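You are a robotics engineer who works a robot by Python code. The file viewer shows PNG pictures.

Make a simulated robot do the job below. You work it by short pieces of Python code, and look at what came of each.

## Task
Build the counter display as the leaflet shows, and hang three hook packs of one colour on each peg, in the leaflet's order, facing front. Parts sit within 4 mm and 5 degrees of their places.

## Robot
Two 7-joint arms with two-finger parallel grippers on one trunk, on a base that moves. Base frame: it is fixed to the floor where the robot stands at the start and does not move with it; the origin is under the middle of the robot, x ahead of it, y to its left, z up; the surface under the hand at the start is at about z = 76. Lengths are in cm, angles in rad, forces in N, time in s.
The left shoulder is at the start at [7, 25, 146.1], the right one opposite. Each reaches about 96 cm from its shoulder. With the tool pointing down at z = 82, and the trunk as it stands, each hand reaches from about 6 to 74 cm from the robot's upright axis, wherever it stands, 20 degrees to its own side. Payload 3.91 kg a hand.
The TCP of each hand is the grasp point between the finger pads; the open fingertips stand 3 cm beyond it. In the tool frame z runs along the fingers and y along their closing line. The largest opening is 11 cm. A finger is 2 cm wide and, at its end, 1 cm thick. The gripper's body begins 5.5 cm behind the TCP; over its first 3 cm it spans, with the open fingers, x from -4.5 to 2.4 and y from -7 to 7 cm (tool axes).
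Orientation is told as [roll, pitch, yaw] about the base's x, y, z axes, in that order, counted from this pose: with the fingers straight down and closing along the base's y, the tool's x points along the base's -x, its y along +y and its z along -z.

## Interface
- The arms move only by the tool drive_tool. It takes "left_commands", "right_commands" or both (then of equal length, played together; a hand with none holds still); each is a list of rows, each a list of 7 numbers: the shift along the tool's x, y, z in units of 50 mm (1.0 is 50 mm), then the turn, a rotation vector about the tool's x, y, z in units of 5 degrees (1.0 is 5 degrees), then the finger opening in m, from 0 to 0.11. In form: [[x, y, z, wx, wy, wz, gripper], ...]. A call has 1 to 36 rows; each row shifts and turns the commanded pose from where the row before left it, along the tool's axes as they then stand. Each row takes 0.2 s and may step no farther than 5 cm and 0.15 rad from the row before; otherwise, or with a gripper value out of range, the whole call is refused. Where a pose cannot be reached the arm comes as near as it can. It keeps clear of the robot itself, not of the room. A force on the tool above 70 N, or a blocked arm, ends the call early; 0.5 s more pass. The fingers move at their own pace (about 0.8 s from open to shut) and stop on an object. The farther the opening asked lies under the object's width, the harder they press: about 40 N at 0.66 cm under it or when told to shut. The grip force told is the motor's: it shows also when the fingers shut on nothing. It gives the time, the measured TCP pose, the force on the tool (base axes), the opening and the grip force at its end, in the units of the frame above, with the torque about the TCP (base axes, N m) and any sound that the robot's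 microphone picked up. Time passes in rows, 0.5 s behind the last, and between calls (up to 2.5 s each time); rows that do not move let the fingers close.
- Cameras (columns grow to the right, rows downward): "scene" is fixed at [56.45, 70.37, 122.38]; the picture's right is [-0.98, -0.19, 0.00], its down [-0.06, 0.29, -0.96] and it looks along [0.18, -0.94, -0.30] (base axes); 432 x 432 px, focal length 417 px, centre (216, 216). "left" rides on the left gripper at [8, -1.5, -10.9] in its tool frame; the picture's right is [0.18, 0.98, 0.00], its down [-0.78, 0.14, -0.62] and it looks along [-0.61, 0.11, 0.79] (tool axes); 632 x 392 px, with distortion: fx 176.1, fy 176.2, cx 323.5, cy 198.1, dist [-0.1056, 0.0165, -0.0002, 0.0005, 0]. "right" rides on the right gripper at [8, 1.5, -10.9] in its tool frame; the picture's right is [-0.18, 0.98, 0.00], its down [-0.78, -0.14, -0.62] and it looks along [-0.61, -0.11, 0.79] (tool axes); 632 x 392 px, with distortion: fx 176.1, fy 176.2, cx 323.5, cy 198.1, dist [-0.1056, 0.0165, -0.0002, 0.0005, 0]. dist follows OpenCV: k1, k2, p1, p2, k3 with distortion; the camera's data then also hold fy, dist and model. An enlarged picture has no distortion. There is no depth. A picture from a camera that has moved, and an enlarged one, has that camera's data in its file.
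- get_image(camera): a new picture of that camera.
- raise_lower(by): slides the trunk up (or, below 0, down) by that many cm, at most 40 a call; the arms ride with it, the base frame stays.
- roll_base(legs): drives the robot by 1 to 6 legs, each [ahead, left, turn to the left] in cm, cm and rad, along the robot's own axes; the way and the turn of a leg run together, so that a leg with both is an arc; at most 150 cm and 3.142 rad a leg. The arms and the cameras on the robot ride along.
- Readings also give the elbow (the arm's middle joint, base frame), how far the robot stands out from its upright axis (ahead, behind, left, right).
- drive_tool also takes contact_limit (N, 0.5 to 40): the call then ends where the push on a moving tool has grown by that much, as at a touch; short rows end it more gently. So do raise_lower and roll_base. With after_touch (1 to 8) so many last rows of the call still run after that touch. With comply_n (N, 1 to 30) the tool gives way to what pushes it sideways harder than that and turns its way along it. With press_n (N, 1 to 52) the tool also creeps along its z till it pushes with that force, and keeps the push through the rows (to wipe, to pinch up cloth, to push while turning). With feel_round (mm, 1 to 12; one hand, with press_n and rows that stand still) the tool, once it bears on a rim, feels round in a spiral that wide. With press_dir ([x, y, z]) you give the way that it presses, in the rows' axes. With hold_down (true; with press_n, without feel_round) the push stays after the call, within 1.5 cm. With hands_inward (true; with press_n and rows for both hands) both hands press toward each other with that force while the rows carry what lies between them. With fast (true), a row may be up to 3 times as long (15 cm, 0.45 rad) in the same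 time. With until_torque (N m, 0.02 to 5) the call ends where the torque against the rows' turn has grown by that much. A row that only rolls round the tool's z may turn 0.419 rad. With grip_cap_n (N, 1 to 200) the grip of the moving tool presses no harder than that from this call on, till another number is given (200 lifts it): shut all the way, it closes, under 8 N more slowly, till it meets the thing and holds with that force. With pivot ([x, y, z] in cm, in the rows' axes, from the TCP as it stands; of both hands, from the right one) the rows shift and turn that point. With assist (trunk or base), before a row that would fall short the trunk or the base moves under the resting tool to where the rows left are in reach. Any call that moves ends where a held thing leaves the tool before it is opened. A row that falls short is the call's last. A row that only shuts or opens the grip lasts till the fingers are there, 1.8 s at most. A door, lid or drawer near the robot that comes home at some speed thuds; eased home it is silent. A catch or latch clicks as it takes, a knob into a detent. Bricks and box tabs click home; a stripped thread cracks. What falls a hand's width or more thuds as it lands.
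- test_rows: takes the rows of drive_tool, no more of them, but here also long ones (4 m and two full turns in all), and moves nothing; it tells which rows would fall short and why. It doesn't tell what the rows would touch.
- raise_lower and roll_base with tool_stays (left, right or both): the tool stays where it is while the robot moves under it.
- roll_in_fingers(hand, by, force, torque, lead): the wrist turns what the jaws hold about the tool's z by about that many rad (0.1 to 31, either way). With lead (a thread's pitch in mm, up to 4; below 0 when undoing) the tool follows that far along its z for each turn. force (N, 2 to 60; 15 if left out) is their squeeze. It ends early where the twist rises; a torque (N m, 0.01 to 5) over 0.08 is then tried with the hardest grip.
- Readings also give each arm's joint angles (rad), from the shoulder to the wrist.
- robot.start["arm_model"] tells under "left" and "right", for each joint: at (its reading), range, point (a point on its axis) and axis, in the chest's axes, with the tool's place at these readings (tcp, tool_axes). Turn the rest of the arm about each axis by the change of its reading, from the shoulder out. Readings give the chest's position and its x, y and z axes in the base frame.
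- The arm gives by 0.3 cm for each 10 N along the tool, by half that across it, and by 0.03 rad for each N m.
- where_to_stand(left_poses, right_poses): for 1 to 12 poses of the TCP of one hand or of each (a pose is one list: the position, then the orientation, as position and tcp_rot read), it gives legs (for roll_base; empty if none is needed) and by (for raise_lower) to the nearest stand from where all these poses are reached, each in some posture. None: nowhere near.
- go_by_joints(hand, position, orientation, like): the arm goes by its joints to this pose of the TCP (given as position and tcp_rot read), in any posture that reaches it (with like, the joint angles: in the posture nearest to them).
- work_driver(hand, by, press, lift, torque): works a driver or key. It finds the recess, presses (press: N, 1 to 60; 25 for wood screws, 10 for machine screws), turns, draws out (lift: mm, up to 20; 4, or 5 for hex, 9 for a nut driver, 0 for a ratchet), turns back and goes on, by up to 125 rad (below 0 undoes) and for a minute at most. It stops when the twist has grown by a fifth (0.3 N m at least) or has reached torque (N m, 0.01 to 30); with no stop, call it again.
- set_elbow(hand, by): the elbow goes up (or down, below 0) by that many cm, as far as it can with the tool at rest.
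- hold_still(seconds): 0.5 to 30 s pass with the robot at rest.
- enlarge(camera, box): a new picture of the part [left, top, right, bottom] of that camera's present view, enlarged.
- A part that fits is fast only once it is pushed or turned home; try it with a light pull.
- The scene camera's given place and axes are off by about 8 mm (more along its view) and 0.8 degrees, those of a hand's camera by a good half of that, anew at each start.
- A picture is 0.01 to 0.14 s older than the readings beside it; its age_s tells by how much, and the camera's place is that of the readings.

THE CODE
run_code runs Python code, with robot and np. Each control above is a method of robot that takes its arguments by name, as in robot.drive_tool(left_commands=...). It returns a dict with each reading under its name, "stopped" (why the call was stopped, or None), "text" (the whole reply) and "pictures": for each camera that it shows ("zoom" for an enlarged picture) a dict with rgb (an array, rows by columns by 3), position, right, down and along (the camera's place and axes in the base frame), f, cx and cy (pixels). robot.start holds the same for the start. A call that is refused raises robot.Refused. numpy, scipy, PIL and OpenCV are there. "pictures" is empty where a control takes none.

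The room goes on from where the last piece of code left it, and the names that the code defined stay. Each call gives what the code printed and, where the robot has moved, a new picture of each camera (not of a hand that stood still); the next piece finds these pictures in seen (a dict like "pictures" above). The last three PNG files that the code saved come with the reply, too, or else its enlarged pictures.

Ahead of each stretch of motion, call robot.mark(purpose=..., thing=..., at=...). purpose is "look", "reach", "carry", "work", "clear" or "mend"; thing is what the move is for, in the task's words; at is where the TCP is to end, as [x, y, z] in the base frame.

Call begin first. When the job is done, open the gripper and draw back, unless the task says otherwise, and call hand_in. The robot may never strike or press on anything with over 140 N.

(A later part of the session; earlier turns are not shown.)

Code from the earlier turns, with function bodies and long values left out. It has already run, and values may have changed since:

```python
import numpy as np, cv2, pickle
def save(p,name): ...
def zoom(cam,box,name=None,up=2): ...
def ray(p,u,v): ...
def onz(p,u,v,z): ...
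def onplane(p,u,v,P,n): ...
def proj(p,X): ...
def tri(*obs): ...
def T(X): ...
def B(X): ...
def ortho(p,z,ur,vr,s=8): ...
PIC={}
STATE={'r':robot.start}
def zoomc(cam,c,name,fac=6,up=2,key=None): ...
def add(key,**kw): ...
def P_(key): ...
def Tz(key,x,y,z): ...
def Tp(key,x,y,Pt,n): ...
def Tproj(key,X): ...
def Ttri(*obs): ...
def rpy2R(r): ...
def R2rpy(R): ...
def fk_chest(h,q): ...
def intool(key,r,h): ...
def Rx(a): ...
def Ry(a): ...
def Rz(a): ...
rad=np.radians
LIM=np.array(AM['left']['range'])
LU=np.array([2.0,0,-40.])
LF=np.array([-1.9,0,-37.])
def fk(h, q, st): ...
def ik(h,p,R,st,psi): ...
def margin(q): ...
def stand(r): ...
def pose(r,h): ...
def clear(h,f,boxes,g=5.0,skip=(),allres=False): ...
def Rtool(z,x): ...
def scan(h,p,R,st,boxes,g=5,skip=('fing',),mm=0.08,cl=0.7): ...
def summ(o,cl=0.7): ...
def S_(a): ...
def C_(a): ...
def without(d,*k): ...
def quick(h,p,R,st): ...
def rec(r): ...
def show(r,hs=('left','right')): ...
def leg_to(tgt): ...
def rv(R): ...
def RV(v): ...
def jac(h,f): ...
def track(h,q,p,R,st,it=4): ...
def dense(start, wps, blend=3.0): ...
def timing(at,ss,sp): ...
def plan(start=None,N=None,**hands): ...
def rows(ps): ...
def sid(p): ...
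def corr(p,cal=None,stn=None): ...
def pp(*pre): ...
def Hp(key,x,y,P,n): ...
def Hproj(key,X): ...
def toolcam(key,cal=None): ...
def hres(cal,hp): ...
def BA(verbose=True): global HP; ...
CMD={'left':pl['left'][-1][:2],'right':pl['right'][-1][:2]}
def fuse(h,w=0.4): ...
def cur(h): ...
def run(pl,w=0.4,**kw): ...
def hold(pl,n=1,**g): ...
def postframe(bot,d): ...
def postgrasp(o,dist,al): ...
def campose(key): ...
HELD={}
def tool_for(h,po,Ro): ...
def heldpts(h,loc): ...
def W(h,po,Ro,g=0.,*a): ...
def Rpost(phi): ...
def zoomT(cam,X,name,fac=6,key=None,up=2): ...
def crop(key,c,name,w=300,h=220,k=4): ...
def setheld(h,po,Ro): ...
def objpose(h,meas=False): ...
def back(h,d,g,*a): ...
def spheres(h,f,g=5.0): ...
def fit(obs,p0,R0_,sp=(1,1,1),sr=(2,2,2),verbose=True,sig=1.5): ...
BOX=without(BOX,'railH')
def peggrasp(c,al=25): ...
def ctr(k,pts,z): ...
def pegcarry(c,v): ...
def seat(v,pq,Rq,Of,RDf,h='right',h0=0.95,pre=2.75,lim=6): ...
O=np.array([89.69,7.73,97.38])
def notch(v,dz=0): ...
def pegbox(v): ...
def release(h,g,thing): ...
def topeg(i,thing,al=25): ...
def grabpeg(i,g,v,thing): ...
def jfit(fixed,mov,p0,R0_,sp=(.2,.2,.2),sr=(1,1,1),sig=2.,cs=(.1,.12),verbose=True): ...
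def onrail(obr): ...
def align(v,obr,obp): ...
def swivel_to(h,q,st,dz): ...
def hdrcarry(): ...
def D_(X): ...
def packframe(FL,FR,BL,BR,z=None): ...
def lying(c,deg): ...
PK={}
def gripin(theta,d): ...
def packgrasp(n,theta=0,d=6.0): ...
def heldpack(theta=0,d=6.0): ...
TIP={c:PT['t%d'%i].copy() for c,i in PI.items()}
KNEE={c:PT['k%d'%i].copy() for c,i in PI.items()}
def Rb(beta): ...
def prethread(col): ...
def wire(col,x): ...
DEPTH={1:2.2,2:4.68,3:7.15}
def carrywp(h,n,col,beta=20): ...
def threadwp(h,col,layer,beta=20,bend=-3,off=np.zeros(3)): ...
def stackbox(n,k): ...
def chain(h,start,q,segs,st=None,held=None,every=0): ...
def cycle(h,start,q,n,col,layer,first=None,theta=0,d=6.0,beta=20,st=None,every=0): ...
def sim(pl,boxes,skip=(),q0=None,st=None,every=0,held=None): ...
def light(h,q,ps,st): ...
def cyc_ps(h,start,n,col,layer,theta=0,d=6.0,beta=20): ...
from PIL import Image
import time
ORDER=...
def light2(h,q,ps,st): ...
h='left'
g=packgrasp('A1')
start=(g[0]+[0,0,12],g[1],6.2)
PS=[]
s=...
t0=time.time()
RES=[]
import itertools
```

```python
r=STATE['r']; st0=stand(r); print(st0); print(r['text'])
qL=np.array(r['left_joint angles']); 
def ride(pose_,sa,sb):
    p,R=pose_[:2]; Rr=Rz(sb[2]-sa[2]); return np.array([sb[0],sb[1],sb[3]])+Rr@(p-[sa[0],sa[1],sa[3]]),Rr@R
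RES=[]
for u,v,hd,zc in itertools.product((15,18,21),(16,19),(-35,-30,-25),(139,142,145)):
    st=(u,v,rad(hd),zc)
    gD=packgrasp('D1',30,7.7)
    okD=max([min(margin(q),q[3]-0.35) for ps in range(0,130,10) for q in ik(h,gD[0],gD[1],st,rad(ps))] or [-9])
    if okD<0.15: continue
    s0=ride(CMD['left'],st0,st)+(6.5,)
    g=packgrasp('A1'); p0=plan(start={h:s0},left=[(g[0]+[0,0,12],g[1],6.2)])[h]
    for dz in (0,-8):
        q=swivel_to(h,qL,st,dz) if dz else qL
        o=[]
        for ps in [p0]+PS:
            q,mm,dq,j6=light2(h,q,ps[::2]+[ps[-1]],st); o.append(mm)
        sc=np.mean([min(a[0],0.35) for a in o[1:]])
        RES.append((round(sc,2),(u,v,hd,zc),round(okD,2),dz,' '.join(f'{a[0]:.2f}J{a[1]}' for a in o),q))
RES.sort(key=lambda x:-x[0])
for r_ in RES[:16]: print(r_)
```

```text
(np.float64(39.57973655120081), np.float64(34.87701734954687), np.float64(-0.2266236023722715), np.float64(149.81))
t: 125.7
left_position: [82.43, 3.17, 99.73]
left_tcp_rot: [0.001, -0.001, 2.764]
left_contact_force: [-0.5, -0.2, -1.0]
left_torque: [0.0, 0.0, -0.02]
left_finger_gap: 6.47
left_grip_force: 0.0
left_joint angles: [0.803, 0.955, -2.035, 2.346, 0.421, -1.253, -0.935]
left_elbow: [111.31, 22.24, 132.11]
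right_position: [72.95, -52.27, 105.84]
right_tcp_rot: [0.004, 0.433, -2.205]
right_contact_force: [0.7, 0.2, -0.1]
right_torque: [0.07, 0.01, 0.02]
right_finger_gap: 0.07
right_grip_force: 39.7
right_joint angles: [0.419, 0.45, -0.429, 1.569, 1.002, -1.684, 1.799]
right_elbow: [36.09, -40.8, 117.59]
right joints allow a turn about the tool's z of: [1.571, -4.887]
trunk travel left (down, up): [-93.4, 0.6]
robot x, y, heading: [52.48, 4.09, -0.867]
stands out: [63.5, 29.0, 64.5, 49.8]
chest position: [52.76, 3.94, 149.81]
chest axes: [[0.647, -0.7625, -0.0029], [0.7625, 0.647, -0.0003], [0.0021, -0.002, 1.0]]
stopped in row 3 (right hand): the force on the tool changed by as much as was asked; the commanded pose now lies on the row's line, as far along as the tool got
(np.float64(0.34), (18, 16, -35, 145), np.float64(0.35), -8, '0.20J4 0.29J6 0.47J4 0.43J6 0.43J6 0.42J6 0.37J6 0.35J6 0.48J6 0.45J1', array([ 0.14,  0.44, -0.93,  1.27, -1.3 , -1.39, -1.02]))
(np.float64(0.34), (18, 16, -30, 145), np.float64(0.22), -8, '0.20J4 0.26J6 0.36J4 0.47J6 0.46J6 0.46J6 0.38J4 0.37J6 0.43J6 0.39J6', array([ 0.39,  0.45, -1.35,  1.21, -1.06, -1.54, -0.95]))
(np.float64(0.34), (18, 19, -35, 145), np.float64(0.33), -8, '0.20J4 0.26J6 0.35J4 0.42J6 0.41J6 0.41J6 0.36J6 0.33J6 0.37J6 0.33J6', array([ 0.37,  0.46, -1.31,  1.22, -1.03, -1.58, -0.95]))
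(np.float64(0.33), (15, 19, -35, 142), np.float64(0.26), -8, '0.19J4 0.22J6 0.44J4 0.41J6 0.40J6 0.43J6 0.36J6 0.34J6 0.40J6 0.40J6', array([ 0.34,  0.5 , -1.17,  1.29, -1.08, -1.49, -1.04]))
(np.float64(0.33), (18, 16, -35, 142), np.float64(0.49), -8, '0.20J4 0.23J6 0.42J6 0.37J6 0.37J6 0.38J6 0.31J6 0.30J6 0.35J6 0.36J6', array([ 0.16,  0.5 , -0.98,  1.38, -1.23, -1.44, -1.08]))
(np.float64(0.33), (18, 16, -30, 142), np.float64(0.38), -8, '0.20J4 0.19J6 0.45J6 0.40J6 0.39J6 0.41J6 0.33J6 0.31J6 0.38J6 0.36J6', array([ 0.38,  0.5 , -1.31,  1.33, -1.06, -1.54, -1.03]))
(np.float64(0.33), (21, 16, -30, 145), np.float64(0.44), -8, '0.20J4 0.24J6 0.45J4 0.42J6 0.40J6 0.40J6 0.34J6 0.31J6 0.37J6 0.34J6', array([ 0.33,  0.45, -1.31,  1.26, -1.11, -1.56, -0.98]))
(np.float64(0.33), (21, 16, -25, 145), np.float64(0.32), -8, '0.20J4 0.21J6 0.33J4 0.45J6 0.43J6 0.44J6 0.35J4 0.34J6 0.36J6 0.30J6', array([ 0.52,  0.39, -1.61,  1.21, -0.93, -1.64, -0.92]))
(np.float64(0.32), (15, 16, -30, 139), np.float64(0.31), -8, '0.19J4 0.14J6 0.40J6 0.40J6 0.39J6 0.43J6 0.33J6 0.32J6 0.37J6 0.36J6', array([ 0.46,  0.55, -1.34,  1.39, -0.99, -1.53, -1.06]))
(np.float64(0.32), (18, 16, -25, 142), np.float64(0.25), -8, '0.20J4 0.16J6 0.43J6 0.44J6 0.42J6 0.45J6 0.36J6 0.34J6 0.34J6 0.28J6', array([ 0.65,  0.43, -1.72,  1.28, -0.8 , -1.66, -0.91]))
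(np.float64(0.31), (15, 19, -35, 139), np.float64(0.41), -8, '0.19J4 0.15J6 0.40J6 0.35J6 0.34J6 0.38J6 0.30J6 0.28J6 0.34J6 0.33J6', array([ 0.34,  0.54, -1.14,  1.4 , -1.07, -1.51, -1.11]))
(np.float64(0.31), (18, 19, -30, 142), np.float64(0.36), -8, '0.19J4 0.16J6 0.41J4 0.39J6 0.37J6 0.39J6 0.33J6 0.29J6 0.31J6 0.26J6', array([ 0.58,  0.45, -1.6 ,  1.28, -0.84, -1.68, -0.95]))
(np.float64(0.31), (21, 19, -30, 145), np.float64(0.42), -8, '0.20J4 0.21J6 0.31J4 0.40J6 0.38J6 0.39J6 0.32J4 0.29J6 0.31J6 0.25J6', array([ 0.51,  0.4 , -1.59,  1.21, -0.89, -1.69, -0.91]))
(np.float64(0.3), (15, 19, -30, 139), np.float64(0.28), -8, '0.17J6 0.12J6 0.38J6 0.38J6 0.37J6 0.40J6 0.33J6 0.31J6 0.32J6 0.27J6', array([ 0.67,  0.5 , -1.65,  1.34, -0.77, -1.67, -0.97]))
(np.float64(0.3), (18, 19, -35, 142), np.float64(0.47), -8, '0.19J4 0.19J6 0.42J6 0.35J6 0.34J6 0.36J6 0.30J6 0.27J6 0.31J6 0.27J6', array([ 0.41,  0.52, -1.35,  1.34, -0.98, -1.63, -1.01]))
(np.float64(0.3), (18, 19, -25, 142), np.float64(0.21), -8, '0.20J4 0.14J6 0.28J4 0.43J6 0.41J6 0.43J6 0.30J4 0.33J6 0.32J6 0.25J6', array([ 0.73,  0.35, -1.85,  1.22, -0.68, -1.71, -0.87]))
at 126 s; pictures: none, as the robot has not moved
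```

```python
RES=[]
for u,v,hd,zc in itertools.product((20,23,26,29),(12,15,18),(-35,-30,-25,-20),(145,149.8)):
    st=(u,v,rad(hd),zc)
    Sr=np.array([u,v,0])+Rz(rad(hd))@[7,-25,0]
    if Sr[1]<-12.5: continue
    okD=min(max([min(margin(q),q[3]-0.35) for ps in range(0,130,10) for q in ik(h,gD[0],gD[1],st,rad(ps))] or [-9]) for gD in (packgrasp('D1',30,7.7),packgrasp('D3',20,7)))
    if okD<0.15: continue
    s0=ride(CMD['left'],st0,st)+(6.5,)
    g=packgrasp('A1'); p0=plan(start={h:s0},left=[(g[0]+[0,0,12],g[1],6.2)])[h]
    for dz in (0,-8):
        q=swivel_to(h,qL,st,dz) if dz else qL
        o=[]
        for ps in [p0]+PS:
            q,mm,dq,j6=light2(h,q,ps[::2]+[ps[-1]],st); o.append(mm)
        sc=np.mean([min(a[0],0.35) for a in o[1:]])
        RES.append((round(sc,2),(u,v,hd,zc),round(okD,2),dz,' '.join(f'{a[0]:.2f}J{a[1]}' for a in o),q))
RES.sort(key=lambda x:-x[0])
for r_ in RES[:8]: print(r_)
print()
for r_ in [a for a in RES if a[1][3]>149][:8]: print(r_)
print()
for r_ in [a for a in RES if a[3]==0][:6]: print(r_)
```

```text
(np.float64(0.29), (23, 12, -35, 145), np.float64(0.23), -8, '0.20J4 0.32J6 0.38J6 0.37J6 0.38J6 0.35J6 0.31J6 0.30J6 0.17J6 0.12J6', array([ 0.54,  0.59, -1.79,  1.39, -0.75, -1.88, -0.77]))
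(np.float64(0.29), (26, 15, -25, 145), np.float64(0.19), -8, '0.20J4 0.18J6 0.41J6 0.37J6 0.35J6 0.34J6 0.28J6 0.25J6 0.28J6 0.22J6', array([ 0.45,  0.41, -1.61,  1.3 , -0.99, -1.72, -0.95]))
(np.float64(0.29), (29, 15, -30, 149.8), np.float64(0.23), -8, '0.22J4 0.30J4 0.34J4 0.40J6 0.37J6 0.33J6 0.31J6 0.28J6 0.21J6 0.13J6', array([ 0.5 ,  0.35, -1.86,  1.17, -0.76, -1.88, -0.74]))
(np.float64(0.28), (29, 12, -35, 149.8), np.float64(0.35), -8, '0.22J4 0.33J6 0.36J6 0.39J6 0.35J6 0.31J6 0.30J6 0.26J6 0.17J6 0.11J6', array([ 0.38,  0.48, -1.71,  1.25, -0.85, -1.89, -0.75]))
(np.float64(0.27), (23, 15, -35, 145), np.float64(0.22), -8, '0.20J4 0.27J6 0.38J6 0.35J6 0.35J6 0.33J6 0.28J6 0.26J6 0.15J6 0.06J6', array([ 0.67,  0.5 , -1.98,  1.35, -0.57, -1.95, -0.7 ]))
(np.float64(0.27), (26, 18, -25, 145), np.float64(0.15), -8, '0.20J4 0.16J6 0.33J2 0.36J6 0.33J6 0.33J6 0.28J6 0.23J6 0.23J6 0.16J6', array([ 0.59,  0.33, -1.82,  1.25, -0.8 , -1.81, -0.89]))
(np.float64(0.26), (23, 18, -35, 145), np.float64(0.21), -8, '0.20J4 0.23J6 0.38J6 0.33J6 0.32J6 0.31J6 0.27J6 0.23J6 0.19J6 0.12J6', array([ 0.61,  0.47, -1.84,  1.31, -0.67, -1.89, -0.79]))
(np.float64(0.26), (26, 15, -30, 145), np.float64(0.33), -8, '0.20J4 0.21J6 0.36J6 0.33J6 0.32J6 0.30J6 0.25J6 0.22J6 0.19J6 0.13J6', array([ 0.55,  0.46, -1.8 ,  1.35, -0.79, -1.87, -0.85]))

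(np.float64(0.29), (29, 15, -30, 149.8), np.float64(0.23), -8, '0.22J4 0.30J4 0.34J4 0.40J6 0.37J6 0.33J6 0.31J6 0.28J6 0.21J6 0.13J6', array([ 0.5 ,  0.35, -1.86,  1.17, -0.76, -1.88, -0.74]))
(np.float64(0.28), (29, 12, -35, 149.8), np.float64(0.35), -8, '0.22J4 0.33J6 0.36J6 0.39J6 0.35J6 0.31J6 0.30J6 0.26J6 0.17J6 0.11J6', array([ 0.38,  0.48, -1.71,  1.25, -0.85, -1.89, -0.75]))
(np.float64(0.26), (29, 15, -35, 149.8), np.float64(0.34), -8, '0.22J4 0.33J6 0.36J6 0.36J6 0.33J6 0.29J6 0.27J6 0.23J6 0.15J6 0.08J6', array([ 0.47,  0.41, -1.82,  1.21, -0.74, -1.93, -0.72]))
(np.float64(0.25), (29, 18, -35, 149.8), np.float64(0.33), -8, '0.22J4 0.27J4 0.31J4 0.35J6 0.32J6 0.28J6 0.25J6 0.21J6 0.16J6 0.08J6', array([ 0.5 ,  0.35, -1.85,  1.16, -0.69, -1.93, -0.73]))
(np.float64(0.24), (29, 18, -30, 149.8), np.float64(0.21), -8, '0.21J4 0.13J4 0.18J4 0.38J6 0.36J6 0.33J6 0.21J4 0.25J4 0.22J6 0.14J6', array([ 0.51,  0.29, -1.85,  1.11, -0.75, -1.87, -0.76]))
(np.float64(0.05), (29, 15, -30, 149.8), np.float64(0.23), 0, '0.22J4 0.19J6 0.08J6 0.03J6 0.03J3 0.02J3 0.02J6 0.02J6 0.02J6 0.02J6', array([ 0.67,  0.27, -2.2 ,  1.17, -0.41, -1.99, -0.57]))
(np.float64(0.04), (29, 18, -35, 149.8), np.float64(0.33), 0, '0.22J4 0.17J6 0.03J6 0.01J6 0.08J3 0.02J6 0.02J6 0.01J6 0.01J6 0.01J6', array([ 0.6 ,  0.31, -2.06,  1.16, -0.48, -1.99, -0.62]))
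(np.float64(0.04), (29, 18, -30, 149.8), np.float64(0.21), 0, '0.21J4 0.13J4 0.07J6 0.03J6 0.01J3 0.04J3 0.03J6 0.01J3 0.02J6 0.01J6', array([ 0.73,  0.17, -2.32,  1.11, -0.24, -1.99, -0.51]))

(np.float64(0.07), (26, 18, -25, 145), np.float64(0.15), 0, '0.20J4 0.23J2 0.11J6 0.06J6 0.02J3 0.05J3 0.06J3 0.03J3 0.02J3 0.02J6', array([ 0.81,  0.22, -2.24,  1.25, -0.38, -1.95, -0.66]))
(np.float64(0.06), (26, 15, -25, 145), np.float64(0.19), 0, '0.20J4 0.20J6 0.11J6 0.06J6 0.04J3 0.02J3 0.05J3 0.01J3 0.01J3 0.02J6', array([ 0.79,  0.29, -2.22,  1.3 , -0.44, -1.96, -0.66]))
(np.float64(0.06), (29, 15, -20, 145), np.float64(0.28), 0, '0.20J4 0.19J6 0.09J6 0.04J6 0.02J3 0.05J3 0.05J6 0.04J3 0.01J3 0.01J3', array([ 0.76,  0.23, -2.2 ,  1.29, -0.52, -1.96, -0.73]))
(np.float64(0.05), (23, 12, -35, 145), np.float64(0.23), 0, '0.20J4 0.16J6 0.11J6 0.06J6 0.02J3 0.03J6 0.01J6 0.02J6 0.02J6 0.01J6', array([ 0.72,  0.53, -2.11,  1.39, -0.49, -1.99, -0.62]))
(np.float64(0.05), (23, 15, -35, 145), np.float64(0.22), 0, '0.20J4 0.18J6 0.10J6 0.04J6 0.01J3 0.02J3 0.01J6 0.02J6 0.02J6 0.02J6', array([ 0.76,  0.46, -2.15,  1.35, -0.42, -1.99, -0.61]))
(np.float64(0.05), (23, 18, -35, 145), np.float64(0.21), 0, '0.20J4 0.20J6 0.09J6 0.04J6 0.01J3 0.02J3 0.02J6 0.02J3 0.03J6 0.02J6', array([ 0.8 ,  0.38, -2.19,  1.31, -0.34, -1.99, -0.6 ]))
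at 126 s; pictures: none, as the robot has not moved
```

```python
BOX.pop('hdrH',None)
BOX['hdrH']=([83.5,-20.2,76],[103.2,-16.4,81.1])
def Rp(yaw,th_): return Rz(rad(yaw))@Rtool([S_(th_),0,-C_(th_)],[1,0,0.0001])
GR={n:(0,6.0) for n in PK}; GR.update(D1=(30,7.7),D2=(25,7.7),D3=(19,7.3))
BEND={n:-3 for n in PK}; BEND.update(D1=14,D2=9,D3=3)
BETA={n:20 for n in PK}; BETA.update(D1=28,D2=25,D3=22)
ORDER=[('A1','green',1),('A2','gold',1),('A3','red',1),('D1','silver',1),('D2','green',2),('D3','gold',2),('B1','red',2),('B2','silver',2),('B3','green',3),('C1','gold',3),('C2','red',3),('C3','silver',3)]
def packbox(col,layer):
    x=wire(col,DEPTH[layer]); return ([x[0]-2.2,x[1]-3.5,84.2],[x[0]+1.8,x[1]+3.5,96.7])
def boxes_for(i):
    bx=dict(BOX); cnt={k:3 for k in 'ABCD'}
    for n,c,l in ORDER[:i+1]: cnt[n[0]]-=1
    for k,v in cnt.items():
        if v: bx[k]=stackbox(k,v)
        else: bx.pop(k)
    for n,c,l in ORDER[:i]: bx[c+str(l)]=packbox(c,l)
    return bx
def gowp(n,start,back=True):
    th_,d=GR[n]; g=packgrasp(n,th_,d); p,R,_=start
    w=[(np.array([min(p[0]-4*R[0,2],76.),p[1],p[2]+0.3]),R,5.8,0.6,2)] if back else []
    if n[0]=='D':
        w+=[(np.array([75.,27,92]),Rp(-10,65),6.0,1,5),(np.array([87.,37.5,91.5]),Rp(-14,45),6.2,1,4),(np.array([98.,34,g[0][2]+4.5]),Rp(-14,th_+8),6.2,0.7,3),(g[0]+[-1.5,0,3.2],Rp(-2.3,th_+2),6.2,0.5,1.5)]
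    else: w+=[(g[0]+[0,0,6],g[1],6.2,1,2)]
    return w+[g+(6.2,0.4)]
def outwp(n,col):
    th_,d=GR[n]; g=packgrasp(n,th_,d); pt=prethread(col); b=BETA[n]
    if n[0]!='D': return carrywp(h,n,col,b)
    return [(g[0]+[-0.5,0,1.5],g[1],0,0.4,1),(np.array([98.,34,g[0][2]+4.5]),Rp(-14,th_+8),0,0.6,3),(np.array([86.,38,91.5]),Rp(-14,45),0,1,4),(np.array([72.,33,91]),Rp(-10,65),0,1,5),W(h,pt+[-4,0,0.3],Rb(b+6),0,1,3),W(h,pt,Rb(b),0,0.4)]
def fullsim(st,i0=0,i1=12,s=None,q=None):
    for i in range(i0,i1):
        n,c,l=ORDER[i]; HELD[h]=heldpack(*GR[n]); bx=boxes_for(i)
        s,q=chain(h,s,q,[(n+' go',gowp(n,s,i>0),bx,False),(n+' carry',outwp(n,c)+threadwp(h,c,l,BETA[n],BEND[n]),without(bx,'w1','w2','w3','w4',c+'1',c+'2'),True)],st=st)
    return s,q
st=(24,16,rad(-28),141)
qR=np.array(r['right_joint angles']); 
s0=ride(CMD['left'],st0,st)+(6.5,)
s,q=fullsim(st,0,7,s0,{'left':swivel_to(h,qL,st,-8),'right':np.array([0,0.2,0,1.5,0,-1.4,0])})
```

```text
A1 go: left n=13 (0.18, 'J4', 0) dq=0.07 err=0.00 q=[ 0.18  0.47 -0.89  1.82  0.44 -1.55 -1.45] E=[ 57.  46. 106.] {'A': (0.3, 'fing', 13)} arms 32.0
A1 carry: left n=29 (0.26, 'J6', 11) dq=0.11 err=0.00 q=[ 0.62  0.13 -1.53  0.98 -0.87 -1.59 -1.03] E=[ 64.  27. 108.] {'held-A': (0.1, 0), 'A': (0.3, 'fing', 0), 'held-postR': (1.1, 29), 'held-k4': (1.5, 29), 'held-hdr': (1.6, 29), 'held-rail': (1.7, 29)} arms 22.2
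A2 go: left n=25 (0.26, 'J6', 6) dq=0.12 err=0.00 q=[ 0.19  0.48 -0.93  1.75  0.44 -1.49 -1.44] E=[ 57.  46. 106.] {'green1': (-2.3, 'fing', 0), 'A': (0.3, 'fing', 25)} arms 22.7
A2 carry: left n=29 (0.39, 'J6', 10) dq=0.12 err=0.00 q=[ 0.32  0.65 -1.31  1.47 -1.09 -1.54 -0.99] E=[ 62.  50. 110.] {'held-A': (0.1, 0), 'A': (0.3, 'fing', 0), 'held-postL': (1.1, 29), 'held-k1': (1.5, 29), 'held-hdr': (1.7, 29), 'held-rail': (1.8, 29)} arms 32.0
A3 go: left n=24 (0.34, 'J6', 5) dq=0.13 err=0.00 q=[ 0.16  0.45 -0.9   1.69  0.41 -1.44 -1.48] E=[ 56.  45. 105.] {'gold1': (-2.3, 'fing', 0), 'table': (0.3, 'fing', 24)} arms 32.0
A3 carry: left n=29 (0.29, 'J6', 11) dq=0.11 err=0.00 q=[ 0.51  0.32 -1.44  1.2  -0.98 -1.59 -1.06] E=[ 64.  35. 108.] {'held-table': (0.1, 0), 'table': (0.3, 'fing', 0), 'held-green1': (1.0, 25), 'held-k3': (1.5, 29), 'held-hdr': (1.6, 29), 'held-rail': (1.7, 29)} arms 28.7
D1 go: left n=29 (0.28, 'J6', 5) dq=0.15 err=0.00 q=[ 0.91  0.82 -1.57  1.06  0.76 -0.63 -1.93] E=[ 75.  49. 123.] {'red1': (-2.3, 'fing', 0), 'shelf': (-0.2, 'wrist', 26), 'brkL': (-0.2, 'cam', 22), 'lid': (0.0, 'fing', 20), 'D': (0.5, 'fing', 29), 'rail': (1.4, 'body', 22), 'leaf': (1.5, 'wrist', 26), 'postL': (1.8, 'wrist', 28)} arms 30.7
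D1 carry: left n=35 (0.19, 'J6', 21) dq=0.16 err=0.00 q=[ 0.42  0.39 -1.47  1.14 -1.2  -1.73 -0.9 ] E=[ 62.  39. 107.] {'brkL': (-0.2, 'wrist', 2), 'held-D': (0.1, 0), 'shelf': (0.3, 'wrist', 2), 'D': (0.5, 'fing', 0), 'held-lid': (0.5, 9), 'table': (0.6, 'wrist', 35), 'held-gold1': (1.0, 34), 'held-red1': (1.0, 34), 'held-k2': (1.2, 35), 'held-hdr': (1.3, 35), 'held-rail': (1.5, 35), 'rail': (1.6, 'body', 6), 'postL': (1.8, 'wrist', 0)} arms 32.0
D2 go: left n=28 (0.2, 'J6', 3) dq=0.15 err=0.00 q=[ 0.92  0.75 -1.61  0.93  0.98 -0.6  -2.11] E=[ 75.  46. 122.] {'lid': (-0.4, 'fing', 19), 'brkL': (-0.2, 'wrist', 25), 'silver1': (0.3, 'fing', 0), 'D': (0.5, 'fing', 28), 'table': (0.6, 'wrist', 0), 'shelf': (0.7, 'wrist', 25), 'rail': (1.7, 'body', 20)} arms 32.0
D2 carry: left n=40 (0.23, 'J6', 25) dq=0.19 err=0.00 q=[ 0.52 -0.01 -1.5   0.7  -1.14 -1.69 -0.89] E=[ 59.  23. 106.] {'pegs': (-0.3, 'bbox', 40), 'held-D': (0.1, 0), 'brkL': (0.2, 'wrist', 2), 'table': (0.5, 'wrist', 40), 'D': (0.5, 'fing', 0), 'held-lid': (0.5, 9), 'shelf': (0.7, 'fore', 2), 'lid': (0.7, 'body', 5), 'held-red1': (1.0, 40), 'rail': (1.7, 'wrist', 3)} arms 20.4
D3 go: left n=31 (0.25, 'J6', 3) dq=0.20 err=0.00 q=[ 0.93  0.65 -1.63  0.71  1.29 -0.61 -2.41] E=[ 76.  42. 121.] {'lid': (-0.5, 'fing', 22), 'green2': (-0.5, 'fing', 0), 'pegs': (-0.3, 'bbox', 0), 'brkL': (-0.1, 'fore', 29), 'shelf': (0.1, 'fore', 29), 'table': (0.5, 'fing', 31), 'leaf': (1.7, 'fore', 28)} arms 23.9
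D3 carry: left n=35 (0.23, 'J6', 20) dq=0.24 err=0.00 q=[ 0.37  0.55 -1.5   1.27 -1.2  -1.78 -0.85] E=[ 62.  46. 108.] {'lid': (-0.8, 'body', 6), 'brkL': (-0.1, 'fore', 2), 'shelf': (0.1, 'fore', 2), 'held-table': (0.1, 0), 'held-lid': (0.3, 10), 'table': (0.5, 'fing', 0), 'held-silver1': (1.1, 35), 'leaf': (1.8, 'fore', 2)} arms 32.0
B1 go: left n=25 (0.16, 'J6', 3) dq=0.22 err=0.00 q=[ 0.36  1.42 -1.52  1.93  0.74 -0.64 -1.77] E=[ 63.  68. 134.] {'gold2': (-1.4, 'fing', 0), 'B': (0.3, 'fing', 25), 'table': (0.7, 'wrist', 0), 'gold1': (1.1, 'fing', 0)} arms 32.0
B1 carry: left n=32 (0.22, 'J6', 15) dq=0.15 err=0.00 q=[ 0.6   0.32 -1.63  1.25 -0.84 -1.72 -1.01] E=[ 66.  34. 109.] {'held-B': (0.1, 0), 'B': (0.3, 'fing', 0), 'held-green1': (1.0, 31), 'held-silver1': (1.0, 31), 'held-green2': (1.0, 29)} arms 29.3
at 126 s; pictures: none, as the robot has not moved
```

```python
bxD=without(BOX,'A','D')
for st in [(24,16,rad(-28),141),(22,16,rad(-28),137),(20,16,rad(-28),134),(18,16,rad(-30),136),(26,16,rad(-28),137)]:
    print(np.round([st[0],st[1],np.degrees(st[2]),st[3]]))
    for n in ('D1','D2','D3'):
        g=packgrasp(n,*GR[n]); o=[]
        for ps,k,q,c in scan(h,g[0]+[0,0,1],g[1],st,bxD,6.2):
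            if q[5]<0 and 30<=ps<=110: o.append(f"{ps}:{c[0]}{c[1][:2]}-{c[2][:4]} E{fk(h,q,st)['E'][2]:.0f} m{margin(q):.1f}")
        print('  ',n,' | '.join(o[::2]))
pl=plan(left=[(CMD['left'][0]+[0,-5,0],CMD['left'][1],6.5)])
print(robot.test_rows(left_commands=rows(pl['left'])))
```

```text
[ 24.  16. -28. 141.]
   D1 30:0.0wr-brkL E108 m0.3 | 50:-0.2wr-brkL E112 m0.6 | 70:-0.3wr-brkL E117 m0.8 | 90:-0.3wr-brkL E122 m1.0 | 110:-0.2wr-brkL E127 m0.7
   D2 30:0.8wr-brkL E109 m0.3 | 50:0.7wr-brkL E112 m0.5 | 70:0.7wr-brkL E117 m0.7 | 90:0.7wr-brkL E121 m0.8 | 110:0.2fo-brkL E125 m0.7
   D3 30:1.6fo-brkL E111 m0.2 | 50:1.2fo-brkL E113 m0.4 | 70:0.7fo-brkL E117 m0.5 | 90:0.2fo-brkL E120 m0.6 | 110:-0.3fo-brkL E123 m0.6
[ 22.  16. -28. 137.]
   D1 30:0.1wr-brkL E106 m0.3 | 50:-0.2wr-brkL E110 m0.5 | 70:-0.3wr-brkL E115 m0.7 | 90:-0.3wr-brkL E120 m0.9 | 110:-0.2wr-brkL E126 m0.6
   D2 30:0.9wr-brkL E106 m0.3 | 50:0.7wr-brkL E110 m0.5 | 70:0.7wr-brkL E114 m0.6 | 90:0.7wr-brkL E119 m0.8 | 110:0.3fo-brkL E124 m0.7
   D3 30:1.8fo-rail E108 m0.2 | 50:1.5fo-brkL E111 m0.3 | 70:0.9fo-brkL E114 m0.5 | 90:0.4fo-brkL E118 m0.6 | 110:-0.1fo-brkL E122 m0.6
[ 20.  16. -28. 134.]
   D1 30:0.1wr-brkL E104 m0.3 | 50:-0.1wr-brkL E108 m0.5 | 70:-0.3wr-brkL E113 m0.7 | 90:-0.3wr-brkL E119 m0.9 | 110:-0.3wr-brkL E124 m0.6
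   D2 30:0.9wr-brkL E105 m0.3 | 50:0.8wr-brkL E108 m0.4 | 70:0.7wr-brkL E113 m0.6 | 90:0.7wr-brkL E118 m0.7 | 110:0.6fo-brkL E123 m0.6
   D3 30:1.5fo-rail E106 m0.2 | 50:1.7fo-brkL E109 m0.3 | 70:1.1fo-brkL E113 m0.4 | 90:0.6fo-brkL E117 m0.5 | 110:0.1fo-brkL E121 m0.6
[ 18.  16. -30. 136.]
   D1 30:0.1wr-brkL E107 m0.3 | 50:-0.1wr-brkL E110 m0.5 | 70:-0.2wr-brkL E115 m0.6 | 90:-0.3wr-brkL E120 m0.8 | 110:-0.3wr-brkL E125 m0.6
   D2 30:0.9wr-brkL E108 m0.2 | 50:0.8wr-brkL E111 m0.4 | 70:0.7wr-brkL E115 m0.5 | 90:0.7wr-brkL E119 m0.6 | 110:0.7wr-brkL E123 m0.7
   D3 30:1.7fo-rail E110 m0.1 | 50:1.5fo-brkL E112 m0.2 | 70:1.1fo-brkL E115 m0.3 | 90:0.7fo-brkL E118 m0.4 | 110:0.4fo-brkL E120 m0.4
[ 26.  16. -28. 137.]
   D1 30:-0.0wr-brkL E104 m0.4 | 50:-0.2wr-brkL E108 m0.6 | 70:-0.3wr-brkL E114 m0.8 | 90:-0.3wr-brkL E120 m1.1 | 110:-0.1wr-brkL E126 m0.6
   D2 30:0.8wr-brkL E104 m0.3 | 50:0.7wr-brkL E109 m0.5 | 70:0.7wr-brkL E114 m0.7 | 90:0.6fo-brkL E119 m0.9 | 110:-0.2fo-shel E125 m0.6
   D3 30:2.0fo-rail E105 m0.3 | 50:1.5fo-brkL E109 m0.4 | 70:0.9fo-brkL E114 m0.6 | 90:0.2fo-brkL E119 m0.7 | 110:-0.8fo-brkL E123 m0.7
{'stopped': None, 'text': 'every row is in reach', 'every row is in reach': '', 'pictures': {}}
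at 126 s; pictures: scene
```

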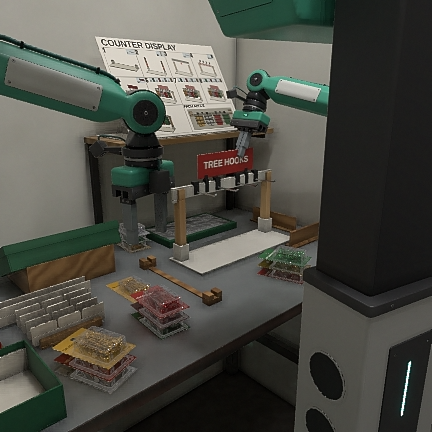

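```python
STG=(23,16,rad(-28),139.5)
print(LU,LF)
p,R=CMD['right']
bxall=dict(BOX)
for tgt,az in [((63.7,19.1,106),90),((60,16,104),90),((58,16,102),110),((58,16,102),130),((56,14,100),130)]:
    Rt=Rtool([0,0,-1],[C_(az),S_(az),0])
    pl=plan(start={'right':(p,R,2.0)},right=[(p-3.5*R[:,2],R,2.0,0.5,1.5),(np.array([80,3,110.]),R,2.0,1,5),(np.array(tgt,float),Rt,2.0)])
    q=sim(pl,without(bxall,'hdr'))
    f=fk('right',q['right'],STG); print('   at goal: E',f['E'],'W',f['W'],'p',f['p'],clear('right',f,bxall,2.0))
```

```text
[  2.   0. -40.] [ -1.9   0.  -37. ]
right n=14 (0.05, 'J6', 14) dq=0.13 err=0.00 q=[ 0.03  0.43 -0.9   2.3   0.31 -1.96  2.4 ] E=[ 40.  -6. 113.] {} arms 17.6
   at goal: E [ 12.41 -23.76 102.47] W [ 42.21  -5.49 114.74] p [42.21 -5.49 95.69] (-3.6, 'upper', 'wallR')
right n=15 (0.16, 'J6', 14) dq=0.13 err=0.00 q=[-0.11  0.53 -0.83  2.34  0.27 -1.85  2.35] E=[ 34.  -9. 115.] {} arms 19.9
   at goal: E [  6.17 -24.82 104.32] W [ 37.83  -7.52 112.74] p [37.83 -7.52 93.69] (-0.7, 'fore', 'wallR')
right n=15 (0.19, 'J4', 13) dq=0.13 err=0.00 q=[-0.12  0.6  -0.91  2.33  0.25 -1.76  2.06] E=[ 33. -11. 116.] {} arms 20.5
   at goal: E [  4.91 -26.66 105.62] W [ 35.9   -7.   110.74] p [35.9  -7.   91.69] (-1.1, 'fore', 'wallR')
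right n=15 (0.19, 'J4', 14) dq=0.13 err=0.00 q=[-0.06  0.64 -0.98  2.33  0.29 -1.74  1.78] E=[ 35. -13. 117.] {} arms 22.5
   at goal: E [  6.27 -28.8  106.32] W [ 35.9   -7.   110.74] p [35.9  -7.   91.69] (-3.0, 'fore', 'wallR')
right n=16 (0.2, 'J4', 14) dq=0.13 err=0.00 q=[-0.15  0.7  -0.94  2.31  0.26 -1.64  1.74] E=[ 32. -14. 118.] {} arms 24.9
   at goal: E [  2.82 -29.24 107.96] W [ 33.45  -8.42 108.74] p [33.45 -8.42 89.69] (-1.5, 'fore', 'wallR')
at 126 s; pictures: none, as the robot has not moved
```

```python
rng=np.random.default_rng(0); RES=[]; t0=time.time()
p,R=CMD['right']
for i in range(500):
    tgt=np.array([rng.uniform(55,72),rng.uniform(5,25),rng.uniform(95,115)]); az=rng.uniform(30,110); tl=rng.uniform(0,70); ta=rng.uniform(-20,90)
    z=np.array([S_(tl)*C_(ta),S_(tl)*S_(ta),-C_(tl)]); ax=np.cross([0,0,-1.],z); Rt=RV(ax/np.linalg.norm(ax)*rad(tl))@Rtool([0,0,-1],[C_(az),S_(az),0])
    ps=plan(start={'right':(p,R,2.0)},right=[(p-3.5*R[:,2],R,2.0,0.5,1.5),(np.array([80,3,110.]),R,2.0,1,5),(tgt,Rt,2.0)])['right']
    q,mm,dq,j6=light2('right',qR,ps,st0); f=fk('right',q,STG)
    RES.append((round(f['E'][1],1),round(mm[0],2),mm[1],tgt,np.round([az,tl,ta]),q,f['p'],len(ps)))
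    if time.time()-t0>80: break
RES=[a for a in RES if a[1]>0.15 and a[6][0]<46]; RES.sort(key=lambda a:-a[0])
for a in RES[:12]: print(a)
```

```text
(np.float64(9.3), np.float64(0.21), np.int64(1), array([57.42,  8.87, 95.3 ]), array([ 85.,  69., -10.]), array([-0.94, -0.12,  0.02,  1.91, -0.53,  0.27,  1.89]), array([ 33.49, -13.74,  84.99]), 20)
(np.float64(3.4), np.float64(0.25), np.int64(6), array([63.84, 13.53, 95.81]), array([46., 66., -2.]), array([-0.81,  0.02, -0.18,  1.94,  0.18,  0.02,  2.  ]), array([ 40.9, -10.9,  85.5]), 20)
(np.float64(2.7), np.float64(0.26), np.int64(6), array([62.28, 21.86, 96.63]), array([100.,  66.,   9.]), array([-0.84,  0.05, -0.34,  1.94, -0.51,  0.01,  1.81]), array([41.55, -2.45, 86.32]), 19)
(np.float64(2.6), np.float64(0.2), np.int64(1), array([55.84, 10.33, 96.32]), array([33., 39.,  0.]), array([-0.95,  0.08, -0.11,  2.19,  0.05, -0.57,  2.42]), array([ 32.35, -11.92,  86.01]), 18)
(np.float64(2.6), np.float64(0.19), np.int64(4), array([ 62.95,  12.24, 105.48]), array([32., 66.,  3.]), array([-0.93,  0.08, -0.15,  2.24,  0.5 , -0.19,  2.02]), array([ 39.71, -11.92,  95.17]), 20)
(np.float64(2.6), np.float64(0.26), np.int64(6), array([62.76, 18.16, 95.01]), array([33., 37.,  2.]), array([-0.75,  0.02, -0.33,  2.1 , -0.25, -0.74,  2.66]), array([41.05, -6.15, 84.7 ]), 18)
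(np.float64(2.5), np.float64(0.25), np.int64(4), array([63.6 , 21.31, 99.34]), array([36., 39.,  1.]), array([-0.74,  0.03, -0.46,  2.18, -0.41, -0.82,  2.73]), array([42.69, -3.33, 89.03]), 18)
(np.float64(2.5), np.float64(0.22), np.int64(4), array([ 67.21,  12.97, 104.98]), array([46., 65.,  2.]), array([-0.81,  0.04, -0.19,  2.21,  0.16, -0.29,  2.08]), array([ 44.01, -12.32,  94.67]), 19)
(np.float64(2.1), np.float64(0.19), np.int64(4), array([ 64.15,  21.31, 102.8 ]), array([ 67.,  60., -14.]), array([-0.79,  0.06, -0.58,  2.11, -1.25, -0.62,  2.81]), array([43.21, -3.47, 92.49]), 19)
(np.float64(0.7), np.float64(0.2), np.int64(4), array([ 65.33,  12.98, 104.63]), array([44., 57.,  7.]), array([-0.82,  0.09, -0.18,  2.27,  0.22, -0.47,  2.16]), array([ 42.2 , -11.83,  94.32]), 18)
(np.float64(-1.0), np.float64(0.25), np.int64(6), array([ 63.37,  18.43, 102.42]), array([34., 67., 37.]), array([-0.78,  0.12, -0.1 ,  2.12,  1.25, -0.71,  1.74]), array([41.72, -6.04, 92.11]), 19)
(np.float64(-1.2), np.float64(0.26), np.int64(6), array([56.26, 23.33, 97.97]), array([38., 68., 53.]), array([-0.83,  0.15, -0.14,  2.  ,  1.39, -0.87,  1.63]), array([36.12,  0.53, 87.66]), 18)
at 126 s; pictures: none, as the robot has not moved
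```

```python
tgt=np.array([60,17,102.]); az,tl,ta=70,35,10
z=np.array([S_(tl)*C_(ta),S_(tl)*S_(ta),-C_(tl)]); ax=np.cross([0,0,-1.],z); Rt=RV(ax/np.linalg.norm(ax)*rad(tl))@Rtool([0,0,-1],[C_(az),S_(az),0])
p,R=CMD['right']
plR=plan(start={'right':(p,R,2.0)},right=[(p-3.5*R[:,2],R,2.0,0.5,1.5),(np.array([80,3,110.]),R,2.0,1,5),(tgt,Rt,2.0)])
q=sim(plR,BOX,every=3); qRp=q['right']
leg=leg_to(STG); print(leg)
qLs=swivel_to('left',qL,st0,-8)
for a in np.linspace(0,1,6):
    an=leg[2]*a; d=Rz(an/2)@np.array([leg[0],leg[1],0])*a*(np.sin(an/2)/(an/2) if an else 1); c=np.array([st0[0],st0[1],0])+Rz(st0[2])@d
    for zc in ([st0[3]] if a<1 else [st0[3],STG[3]]):
        s_=(c[0],c[1],st0[2]+an,zc); fr=fk('right',qRp,s_); fl=fk('left',qLs,s_)
        print(np.round(s_,2),clear('right',fr,BOX,2),fr['E'],fr['p'],clear('left',fl,BOX,6.5),fl['p'])
```

```text
0 [ 89.73   1.69 105.84] [ 0.43  0.45 -0.43  1.55  1.   -1.68  1.79] [ 53.39 -10.99 117.44]
    3 [ 89.07   0.47 108.94] [ 0.44  0.48 -0.4   1.61  1.04 -1.74  1.82] [ 53.19 -12.19 118.14]
    6 [ 80.38   3.27 109.51] [ 0.22  0.55 -0.35  1.93  1.03 -1.73  1.95] [ 45.23 -13.11 116.68]
    9 [ 72.02   8.58 106.81] [-0.13  0.56 -0.36  2.23  0.69 -1.48  2.12] [ 33.73 -10.63 115.59]
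    12 [ 63.93  14.25 103.57] [-0.52  0.46 -0.46  2.36  0.1  -1.16  2.26] [ 20.99  -3.76 117.4 ]
    15 [ 60.  17. 102.] [-0.72  0.36 -0.5   2.34 -0.22 -0.96  2.34] [ 14.9    1.44 120.18]
right n=15 (0.15, 'J4', 12) dq=0.21 err=0.00 q=[-0.72  0.36 -0.5   2.34 -0.22 -0.96  2.34] E=[ 15.   1. 120.] {'hdr': (0.2, 'fing', 0)} arms 22.0
[-8.94765192248952, -23.55406858380199, -0.26206858818614076]
[ 39.58  34.88  -0.23 149.81] (15.6, 'fing', 'A') [ 14.9    1.44 120.18] [ 60.  17. 102.] (6.4, 'upper', 'wallL') [63.89 52.08 99.89]
[ 36.67  30.76  -0.28 149.81] (15.7, 'fing', 'A') [ 10.27  -1.33 120.18] [ 56.12  11.84 102.  ] (11.5, 'upper', 'wallL') [61.84 46.67 99.89]
[ 33.55  26.81  -0.33 149.81] (16.0, 'upper', 'wallR') [  5.5   -3.86 120.18] [ 51.98   6.89 102.  ] (14.1, 'fing', 'B') [59.52 41.38 99.89]
[ 30.22  23.02  -0.38 149.81] (13.2, 'upper', 'wallR') [  0.61  -6.14 120.18] [ 47.59   2.17 102.  ] (15.1, 'fing', 'B') [56.92 36.21 99.89]
[ 26.7   19.42  -0.44 149.81] (9.8, 'upper', 'wallR') [ -4.4   -8.15 120.18] [ 42.96  -2.32 102.  ] (17.9, 'fing', 'B') [54.06 31.19 99.89]
[ 23.    16.    -0.49 149.81] (6.6, 'upper', 'wallR') [ -9.5   -9.9  120.18] [ 38.09  -6.56 102.  ] (17.0, 'fing', 'A') [50.93 26.32 99.89]
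[ 23.    16.    -0.49 139.5 ] (6.6, 'upper', 'wallR') [ -9.5   -9.9  109.87] [38.09 -6.56 91.69] (10.4, 'fing', 'A') [50.93 26.32 89.58]
at 126 s; pictures: none, as the robot has not moved
```

```python
r=release('right',2.0,'header')
tgt=np.array([61,17,103.]); p,R=CMD['right']
robot.mark(purpose='clear',thing='header',at=list(B(tgt)))
plR=plan(right=[(p-3.5*R[:,2],R,2.0,0.5,1.5),(np.array([80,3,110.]),R,2.0,1,5),(tgt,Rt,2.0)])
r=run(plR,w=0.3)
zoomT('scene',O+[0,0,-3],'s1.png',3,key='sDisp')
```

```text
right off [-0.01  0.12 -0.01] [-0.  0. -0.]
t 126.3 stopped: None stand [ 39.58  34.88 -12.98 149.81]
right [ 89.72   1.8  105.83] z [0.001, 0.42, -0.908] x [-0.006, 0.908, 0.42] gap 1.99 gf 0.1 F [-0.16  0.38 -0.4 ] Tq [-0.    0.02 -0.02] 
    q [0.421, 0.449, -0.431, 1.569, 1.0, -1.684, 1.801] E [ 53.37 -11.01 117.4 ]
right off [-0.02  0.15  0.03] [-0.26  0.31 -0.02]
t 129.8 stopped: None stand [ 39.39  34.85 -12.98 149.79]
right [ 60.98  17.15 103.03] z [0.56, 0.096, -0.823] x [0.255, 0.925, 0.281] gap 1.99 gf 0.0 F [ 0.34 -0.12  0.  ] Tq [-0.01 -0.02  0.  ] 
    q [-0.674, 0.37, -0.534, 2.358, -0.234, -1.019, 2.367] E [ 16.01   0.69 119.24]
at 130 s; pictures: scene, right, s1.png
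```

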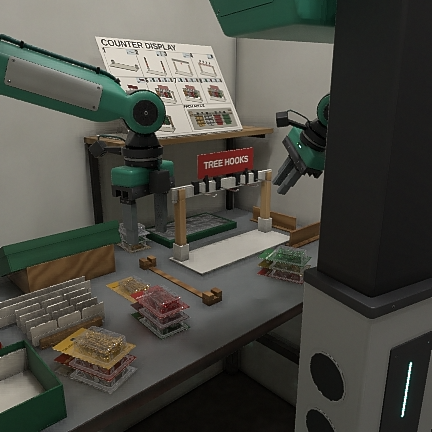

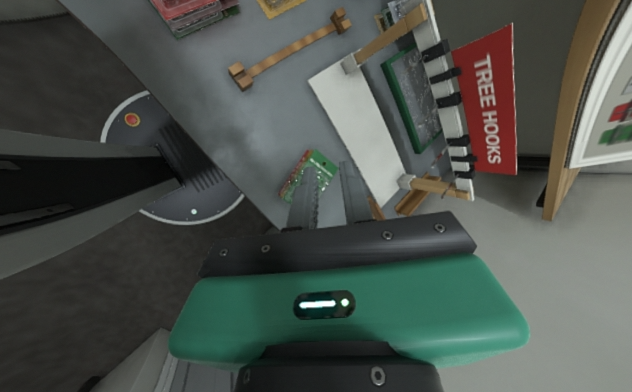

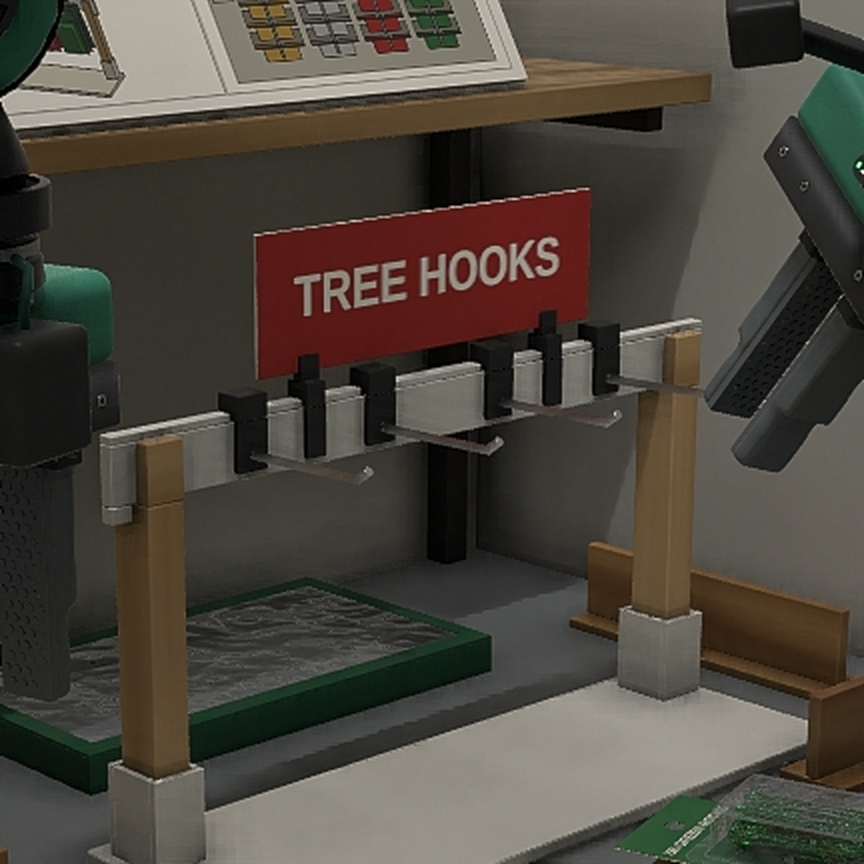

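```python
from PIL import ImageDraw
def overlay(key,name,pts=(),segs=(),col=(255,0,255)):
    p=PIC[key]; im=Image.fromarray(p['rgb']); up=p['up']; im=im.resize((im.width*up,im.height*up),Image.LANCZOS); d=ImageDraw.Draw(im)
    for X in pts:
        x,y=Tproj(key,np.array(X,float))[0]; d.line([x-6,y,x-2,y],fill=col);d.line([x+2,y,x+6,y],fill=col); d.line([x,y-6,x,y-2],fill=col);d.line([x,y+2,x,y+6],fill=col)
    for a,b in segs:
        d.line(list(Tproj(key,np.array(a,float))[0])+list(Tproj(key,np.array(b,float))[0]),fill=(0,255,255))
    im.save(name)
zoomT('right',O+[-2,0,-1],'r1.png',2.2,key='rDisp')
overlay('rDisp','r1.png',list(TIP.values())+list(KNEE.values()))
zoomT('scene',O+[-6,0,-2],'s2.png',6,key='sPegs')
overlay('sPegs','s2.png',list(TIP.values())+list(KNEE.values()))
```

```text
at 130 s; pictures: r1.png, s2.png
```

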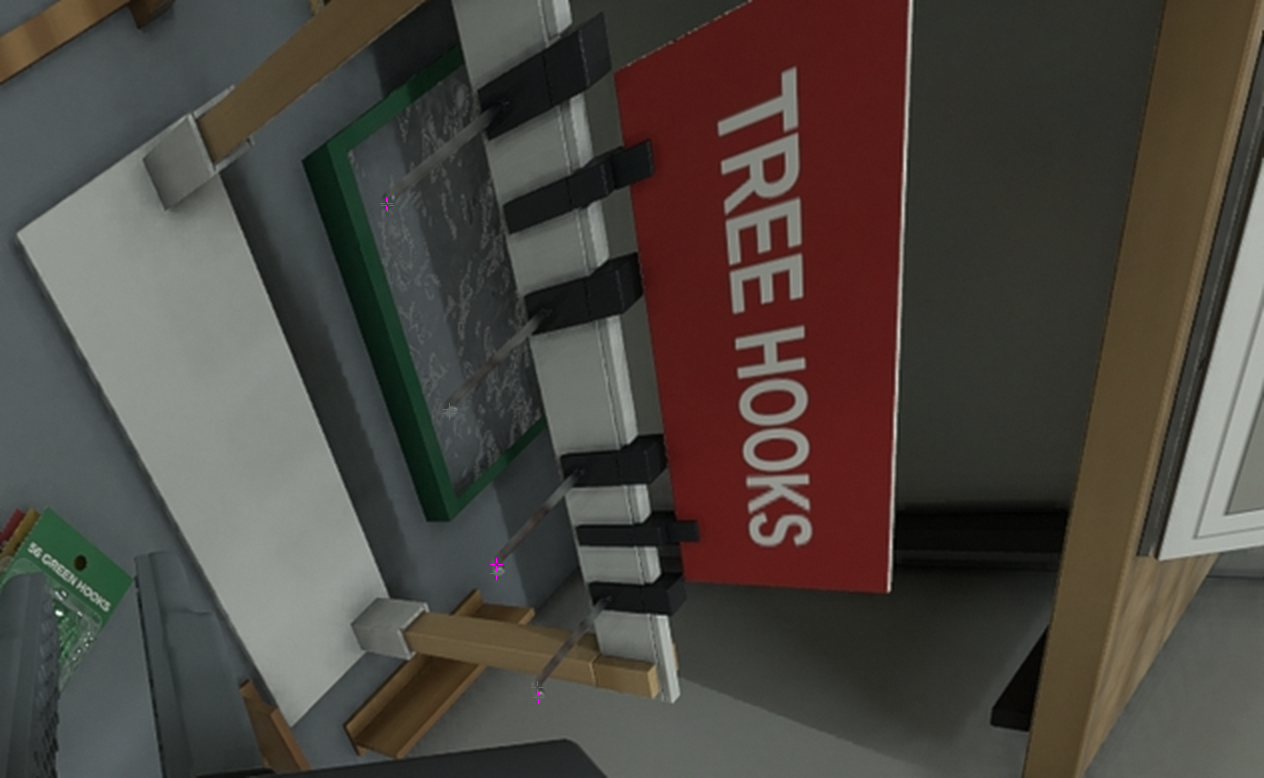

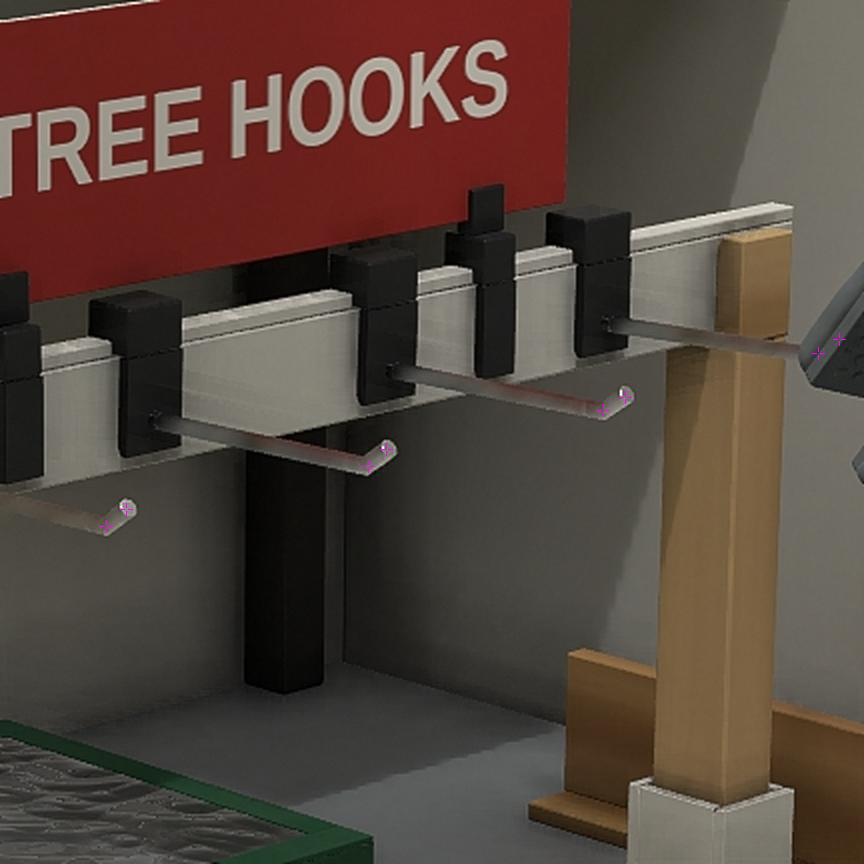

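```python
stA=stand(STATE['r']); pl_=ride(CMD['left'],stA,STG)[0]
robot.mark(purpose='reach',thing='hook packs',at=list(B(pl_)))
r=rec(robot.roll_base(legs=[leg_to(STG)])); show(r)
if not r['stopped']:
    r=rec(robot.raise_lower(by=STG[3]-stand(r)[3])); show(r)
    r=rec(robot.set_elbow(hand='left',by=-8)); show(r); print(r['text'].split('\n')[-1])
for hh in ('left','right'): CMD[hh]=pose(r,hh)
```

```text
t 132.1 stopped: None stand [ 22.71  16.25 -27.6  149.92]
left [51.04 26.33 99.7 ] z [-0.002, -0.002, -1.0] x [1.0, 0.01, -0.002] gap 6.47 gf 0.0 F [ 0.86 -0.48  0.  ] Tq [ 0.01 -0.02  0.  ] 
    q [0.806, 0.953, -2.033, 2.342, 0.428, -1.251, -0.939] E [ 70.63  54.98 132.42]
right [ 39.18  -6.48 103.04] z [0.569, -0.048, -0.821] x [0.479, 0.831, 0.283] gap 1.99 gf 0.2 F [ 0.84 -0.12  0.2 ] Tq [ 0.   -0.07 -0.05] 
    q [-0.672, 0.368, -0.534, 2.356, -0.234, -1.019, 2.367] E [ -8.38 -11.08 119.25]
t 134.0 stopped: None stand [ 22.85  16.36 -27.6  139.58]
left [51.08 26.46 89.4 ] z [-0.002, -0.003, -1.0] x [1.0, 0.01, -0.002] gap 6.47 gf 0.1 F [ 0.02  0.14 -0.7 ] Tq [-0.02 -0.   -0.01] 
    q [0.808, 0.953, -2.037, 2.344, 0.428, -1.251, -0.935] E [ 70.34  54.91 121.82]
right [39.23 -6.3  92.66] z [0.568, -0.049, -0.822] x [0.479, 0.832, 0.281] gap 1.99 gf 0.0 F [-0.42  0.56  0.3 ] Tq [0.01 0.01 0.03] 
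    q [-0.672, 0.368, -0.532, 2.356, -0.23, -1.019, 2.365] E [ -8.3  -11.12 108.9 ]
t 136.1 stopped: None stand [ 22.6   16.38 -27.6  139.46]
left [51.06 26.58 89.39] z [-0.002, -0.0, -1.0] x [1.0, 0.006, -0.002] gap 6.47 gf 0.0 F [ 0.52 -0.36  0.8 ] Tq [ 0.02 -0.02 -0.01] 
    q [-0.11, 0.918, -0.991, 2.34, 0.351, -1.473, -1.478] E [ 53.57  63.   114.41]
right [39.27 -6.2  92.58] z [0.568, -0.049, -0.822] x [0.479, 0.832, 0.281] gap 1.99 gf 0.0 F [ 0.66  0.62 -0.3 ] Tq [-0.01 -0.01  0.01] 
    q [-0.672, 0.367, -0.534, 2.354, -0.232, -1.018, 2.365] E [ -8.29 -10.82 108.83]
chest axes: [[0.4336, -0.9011, 0.0], [0.9011, 0.4336, -0.0005], [0.0004, 0.0002, 1.0]]
at 136 s; pictures: scene, right, left
```

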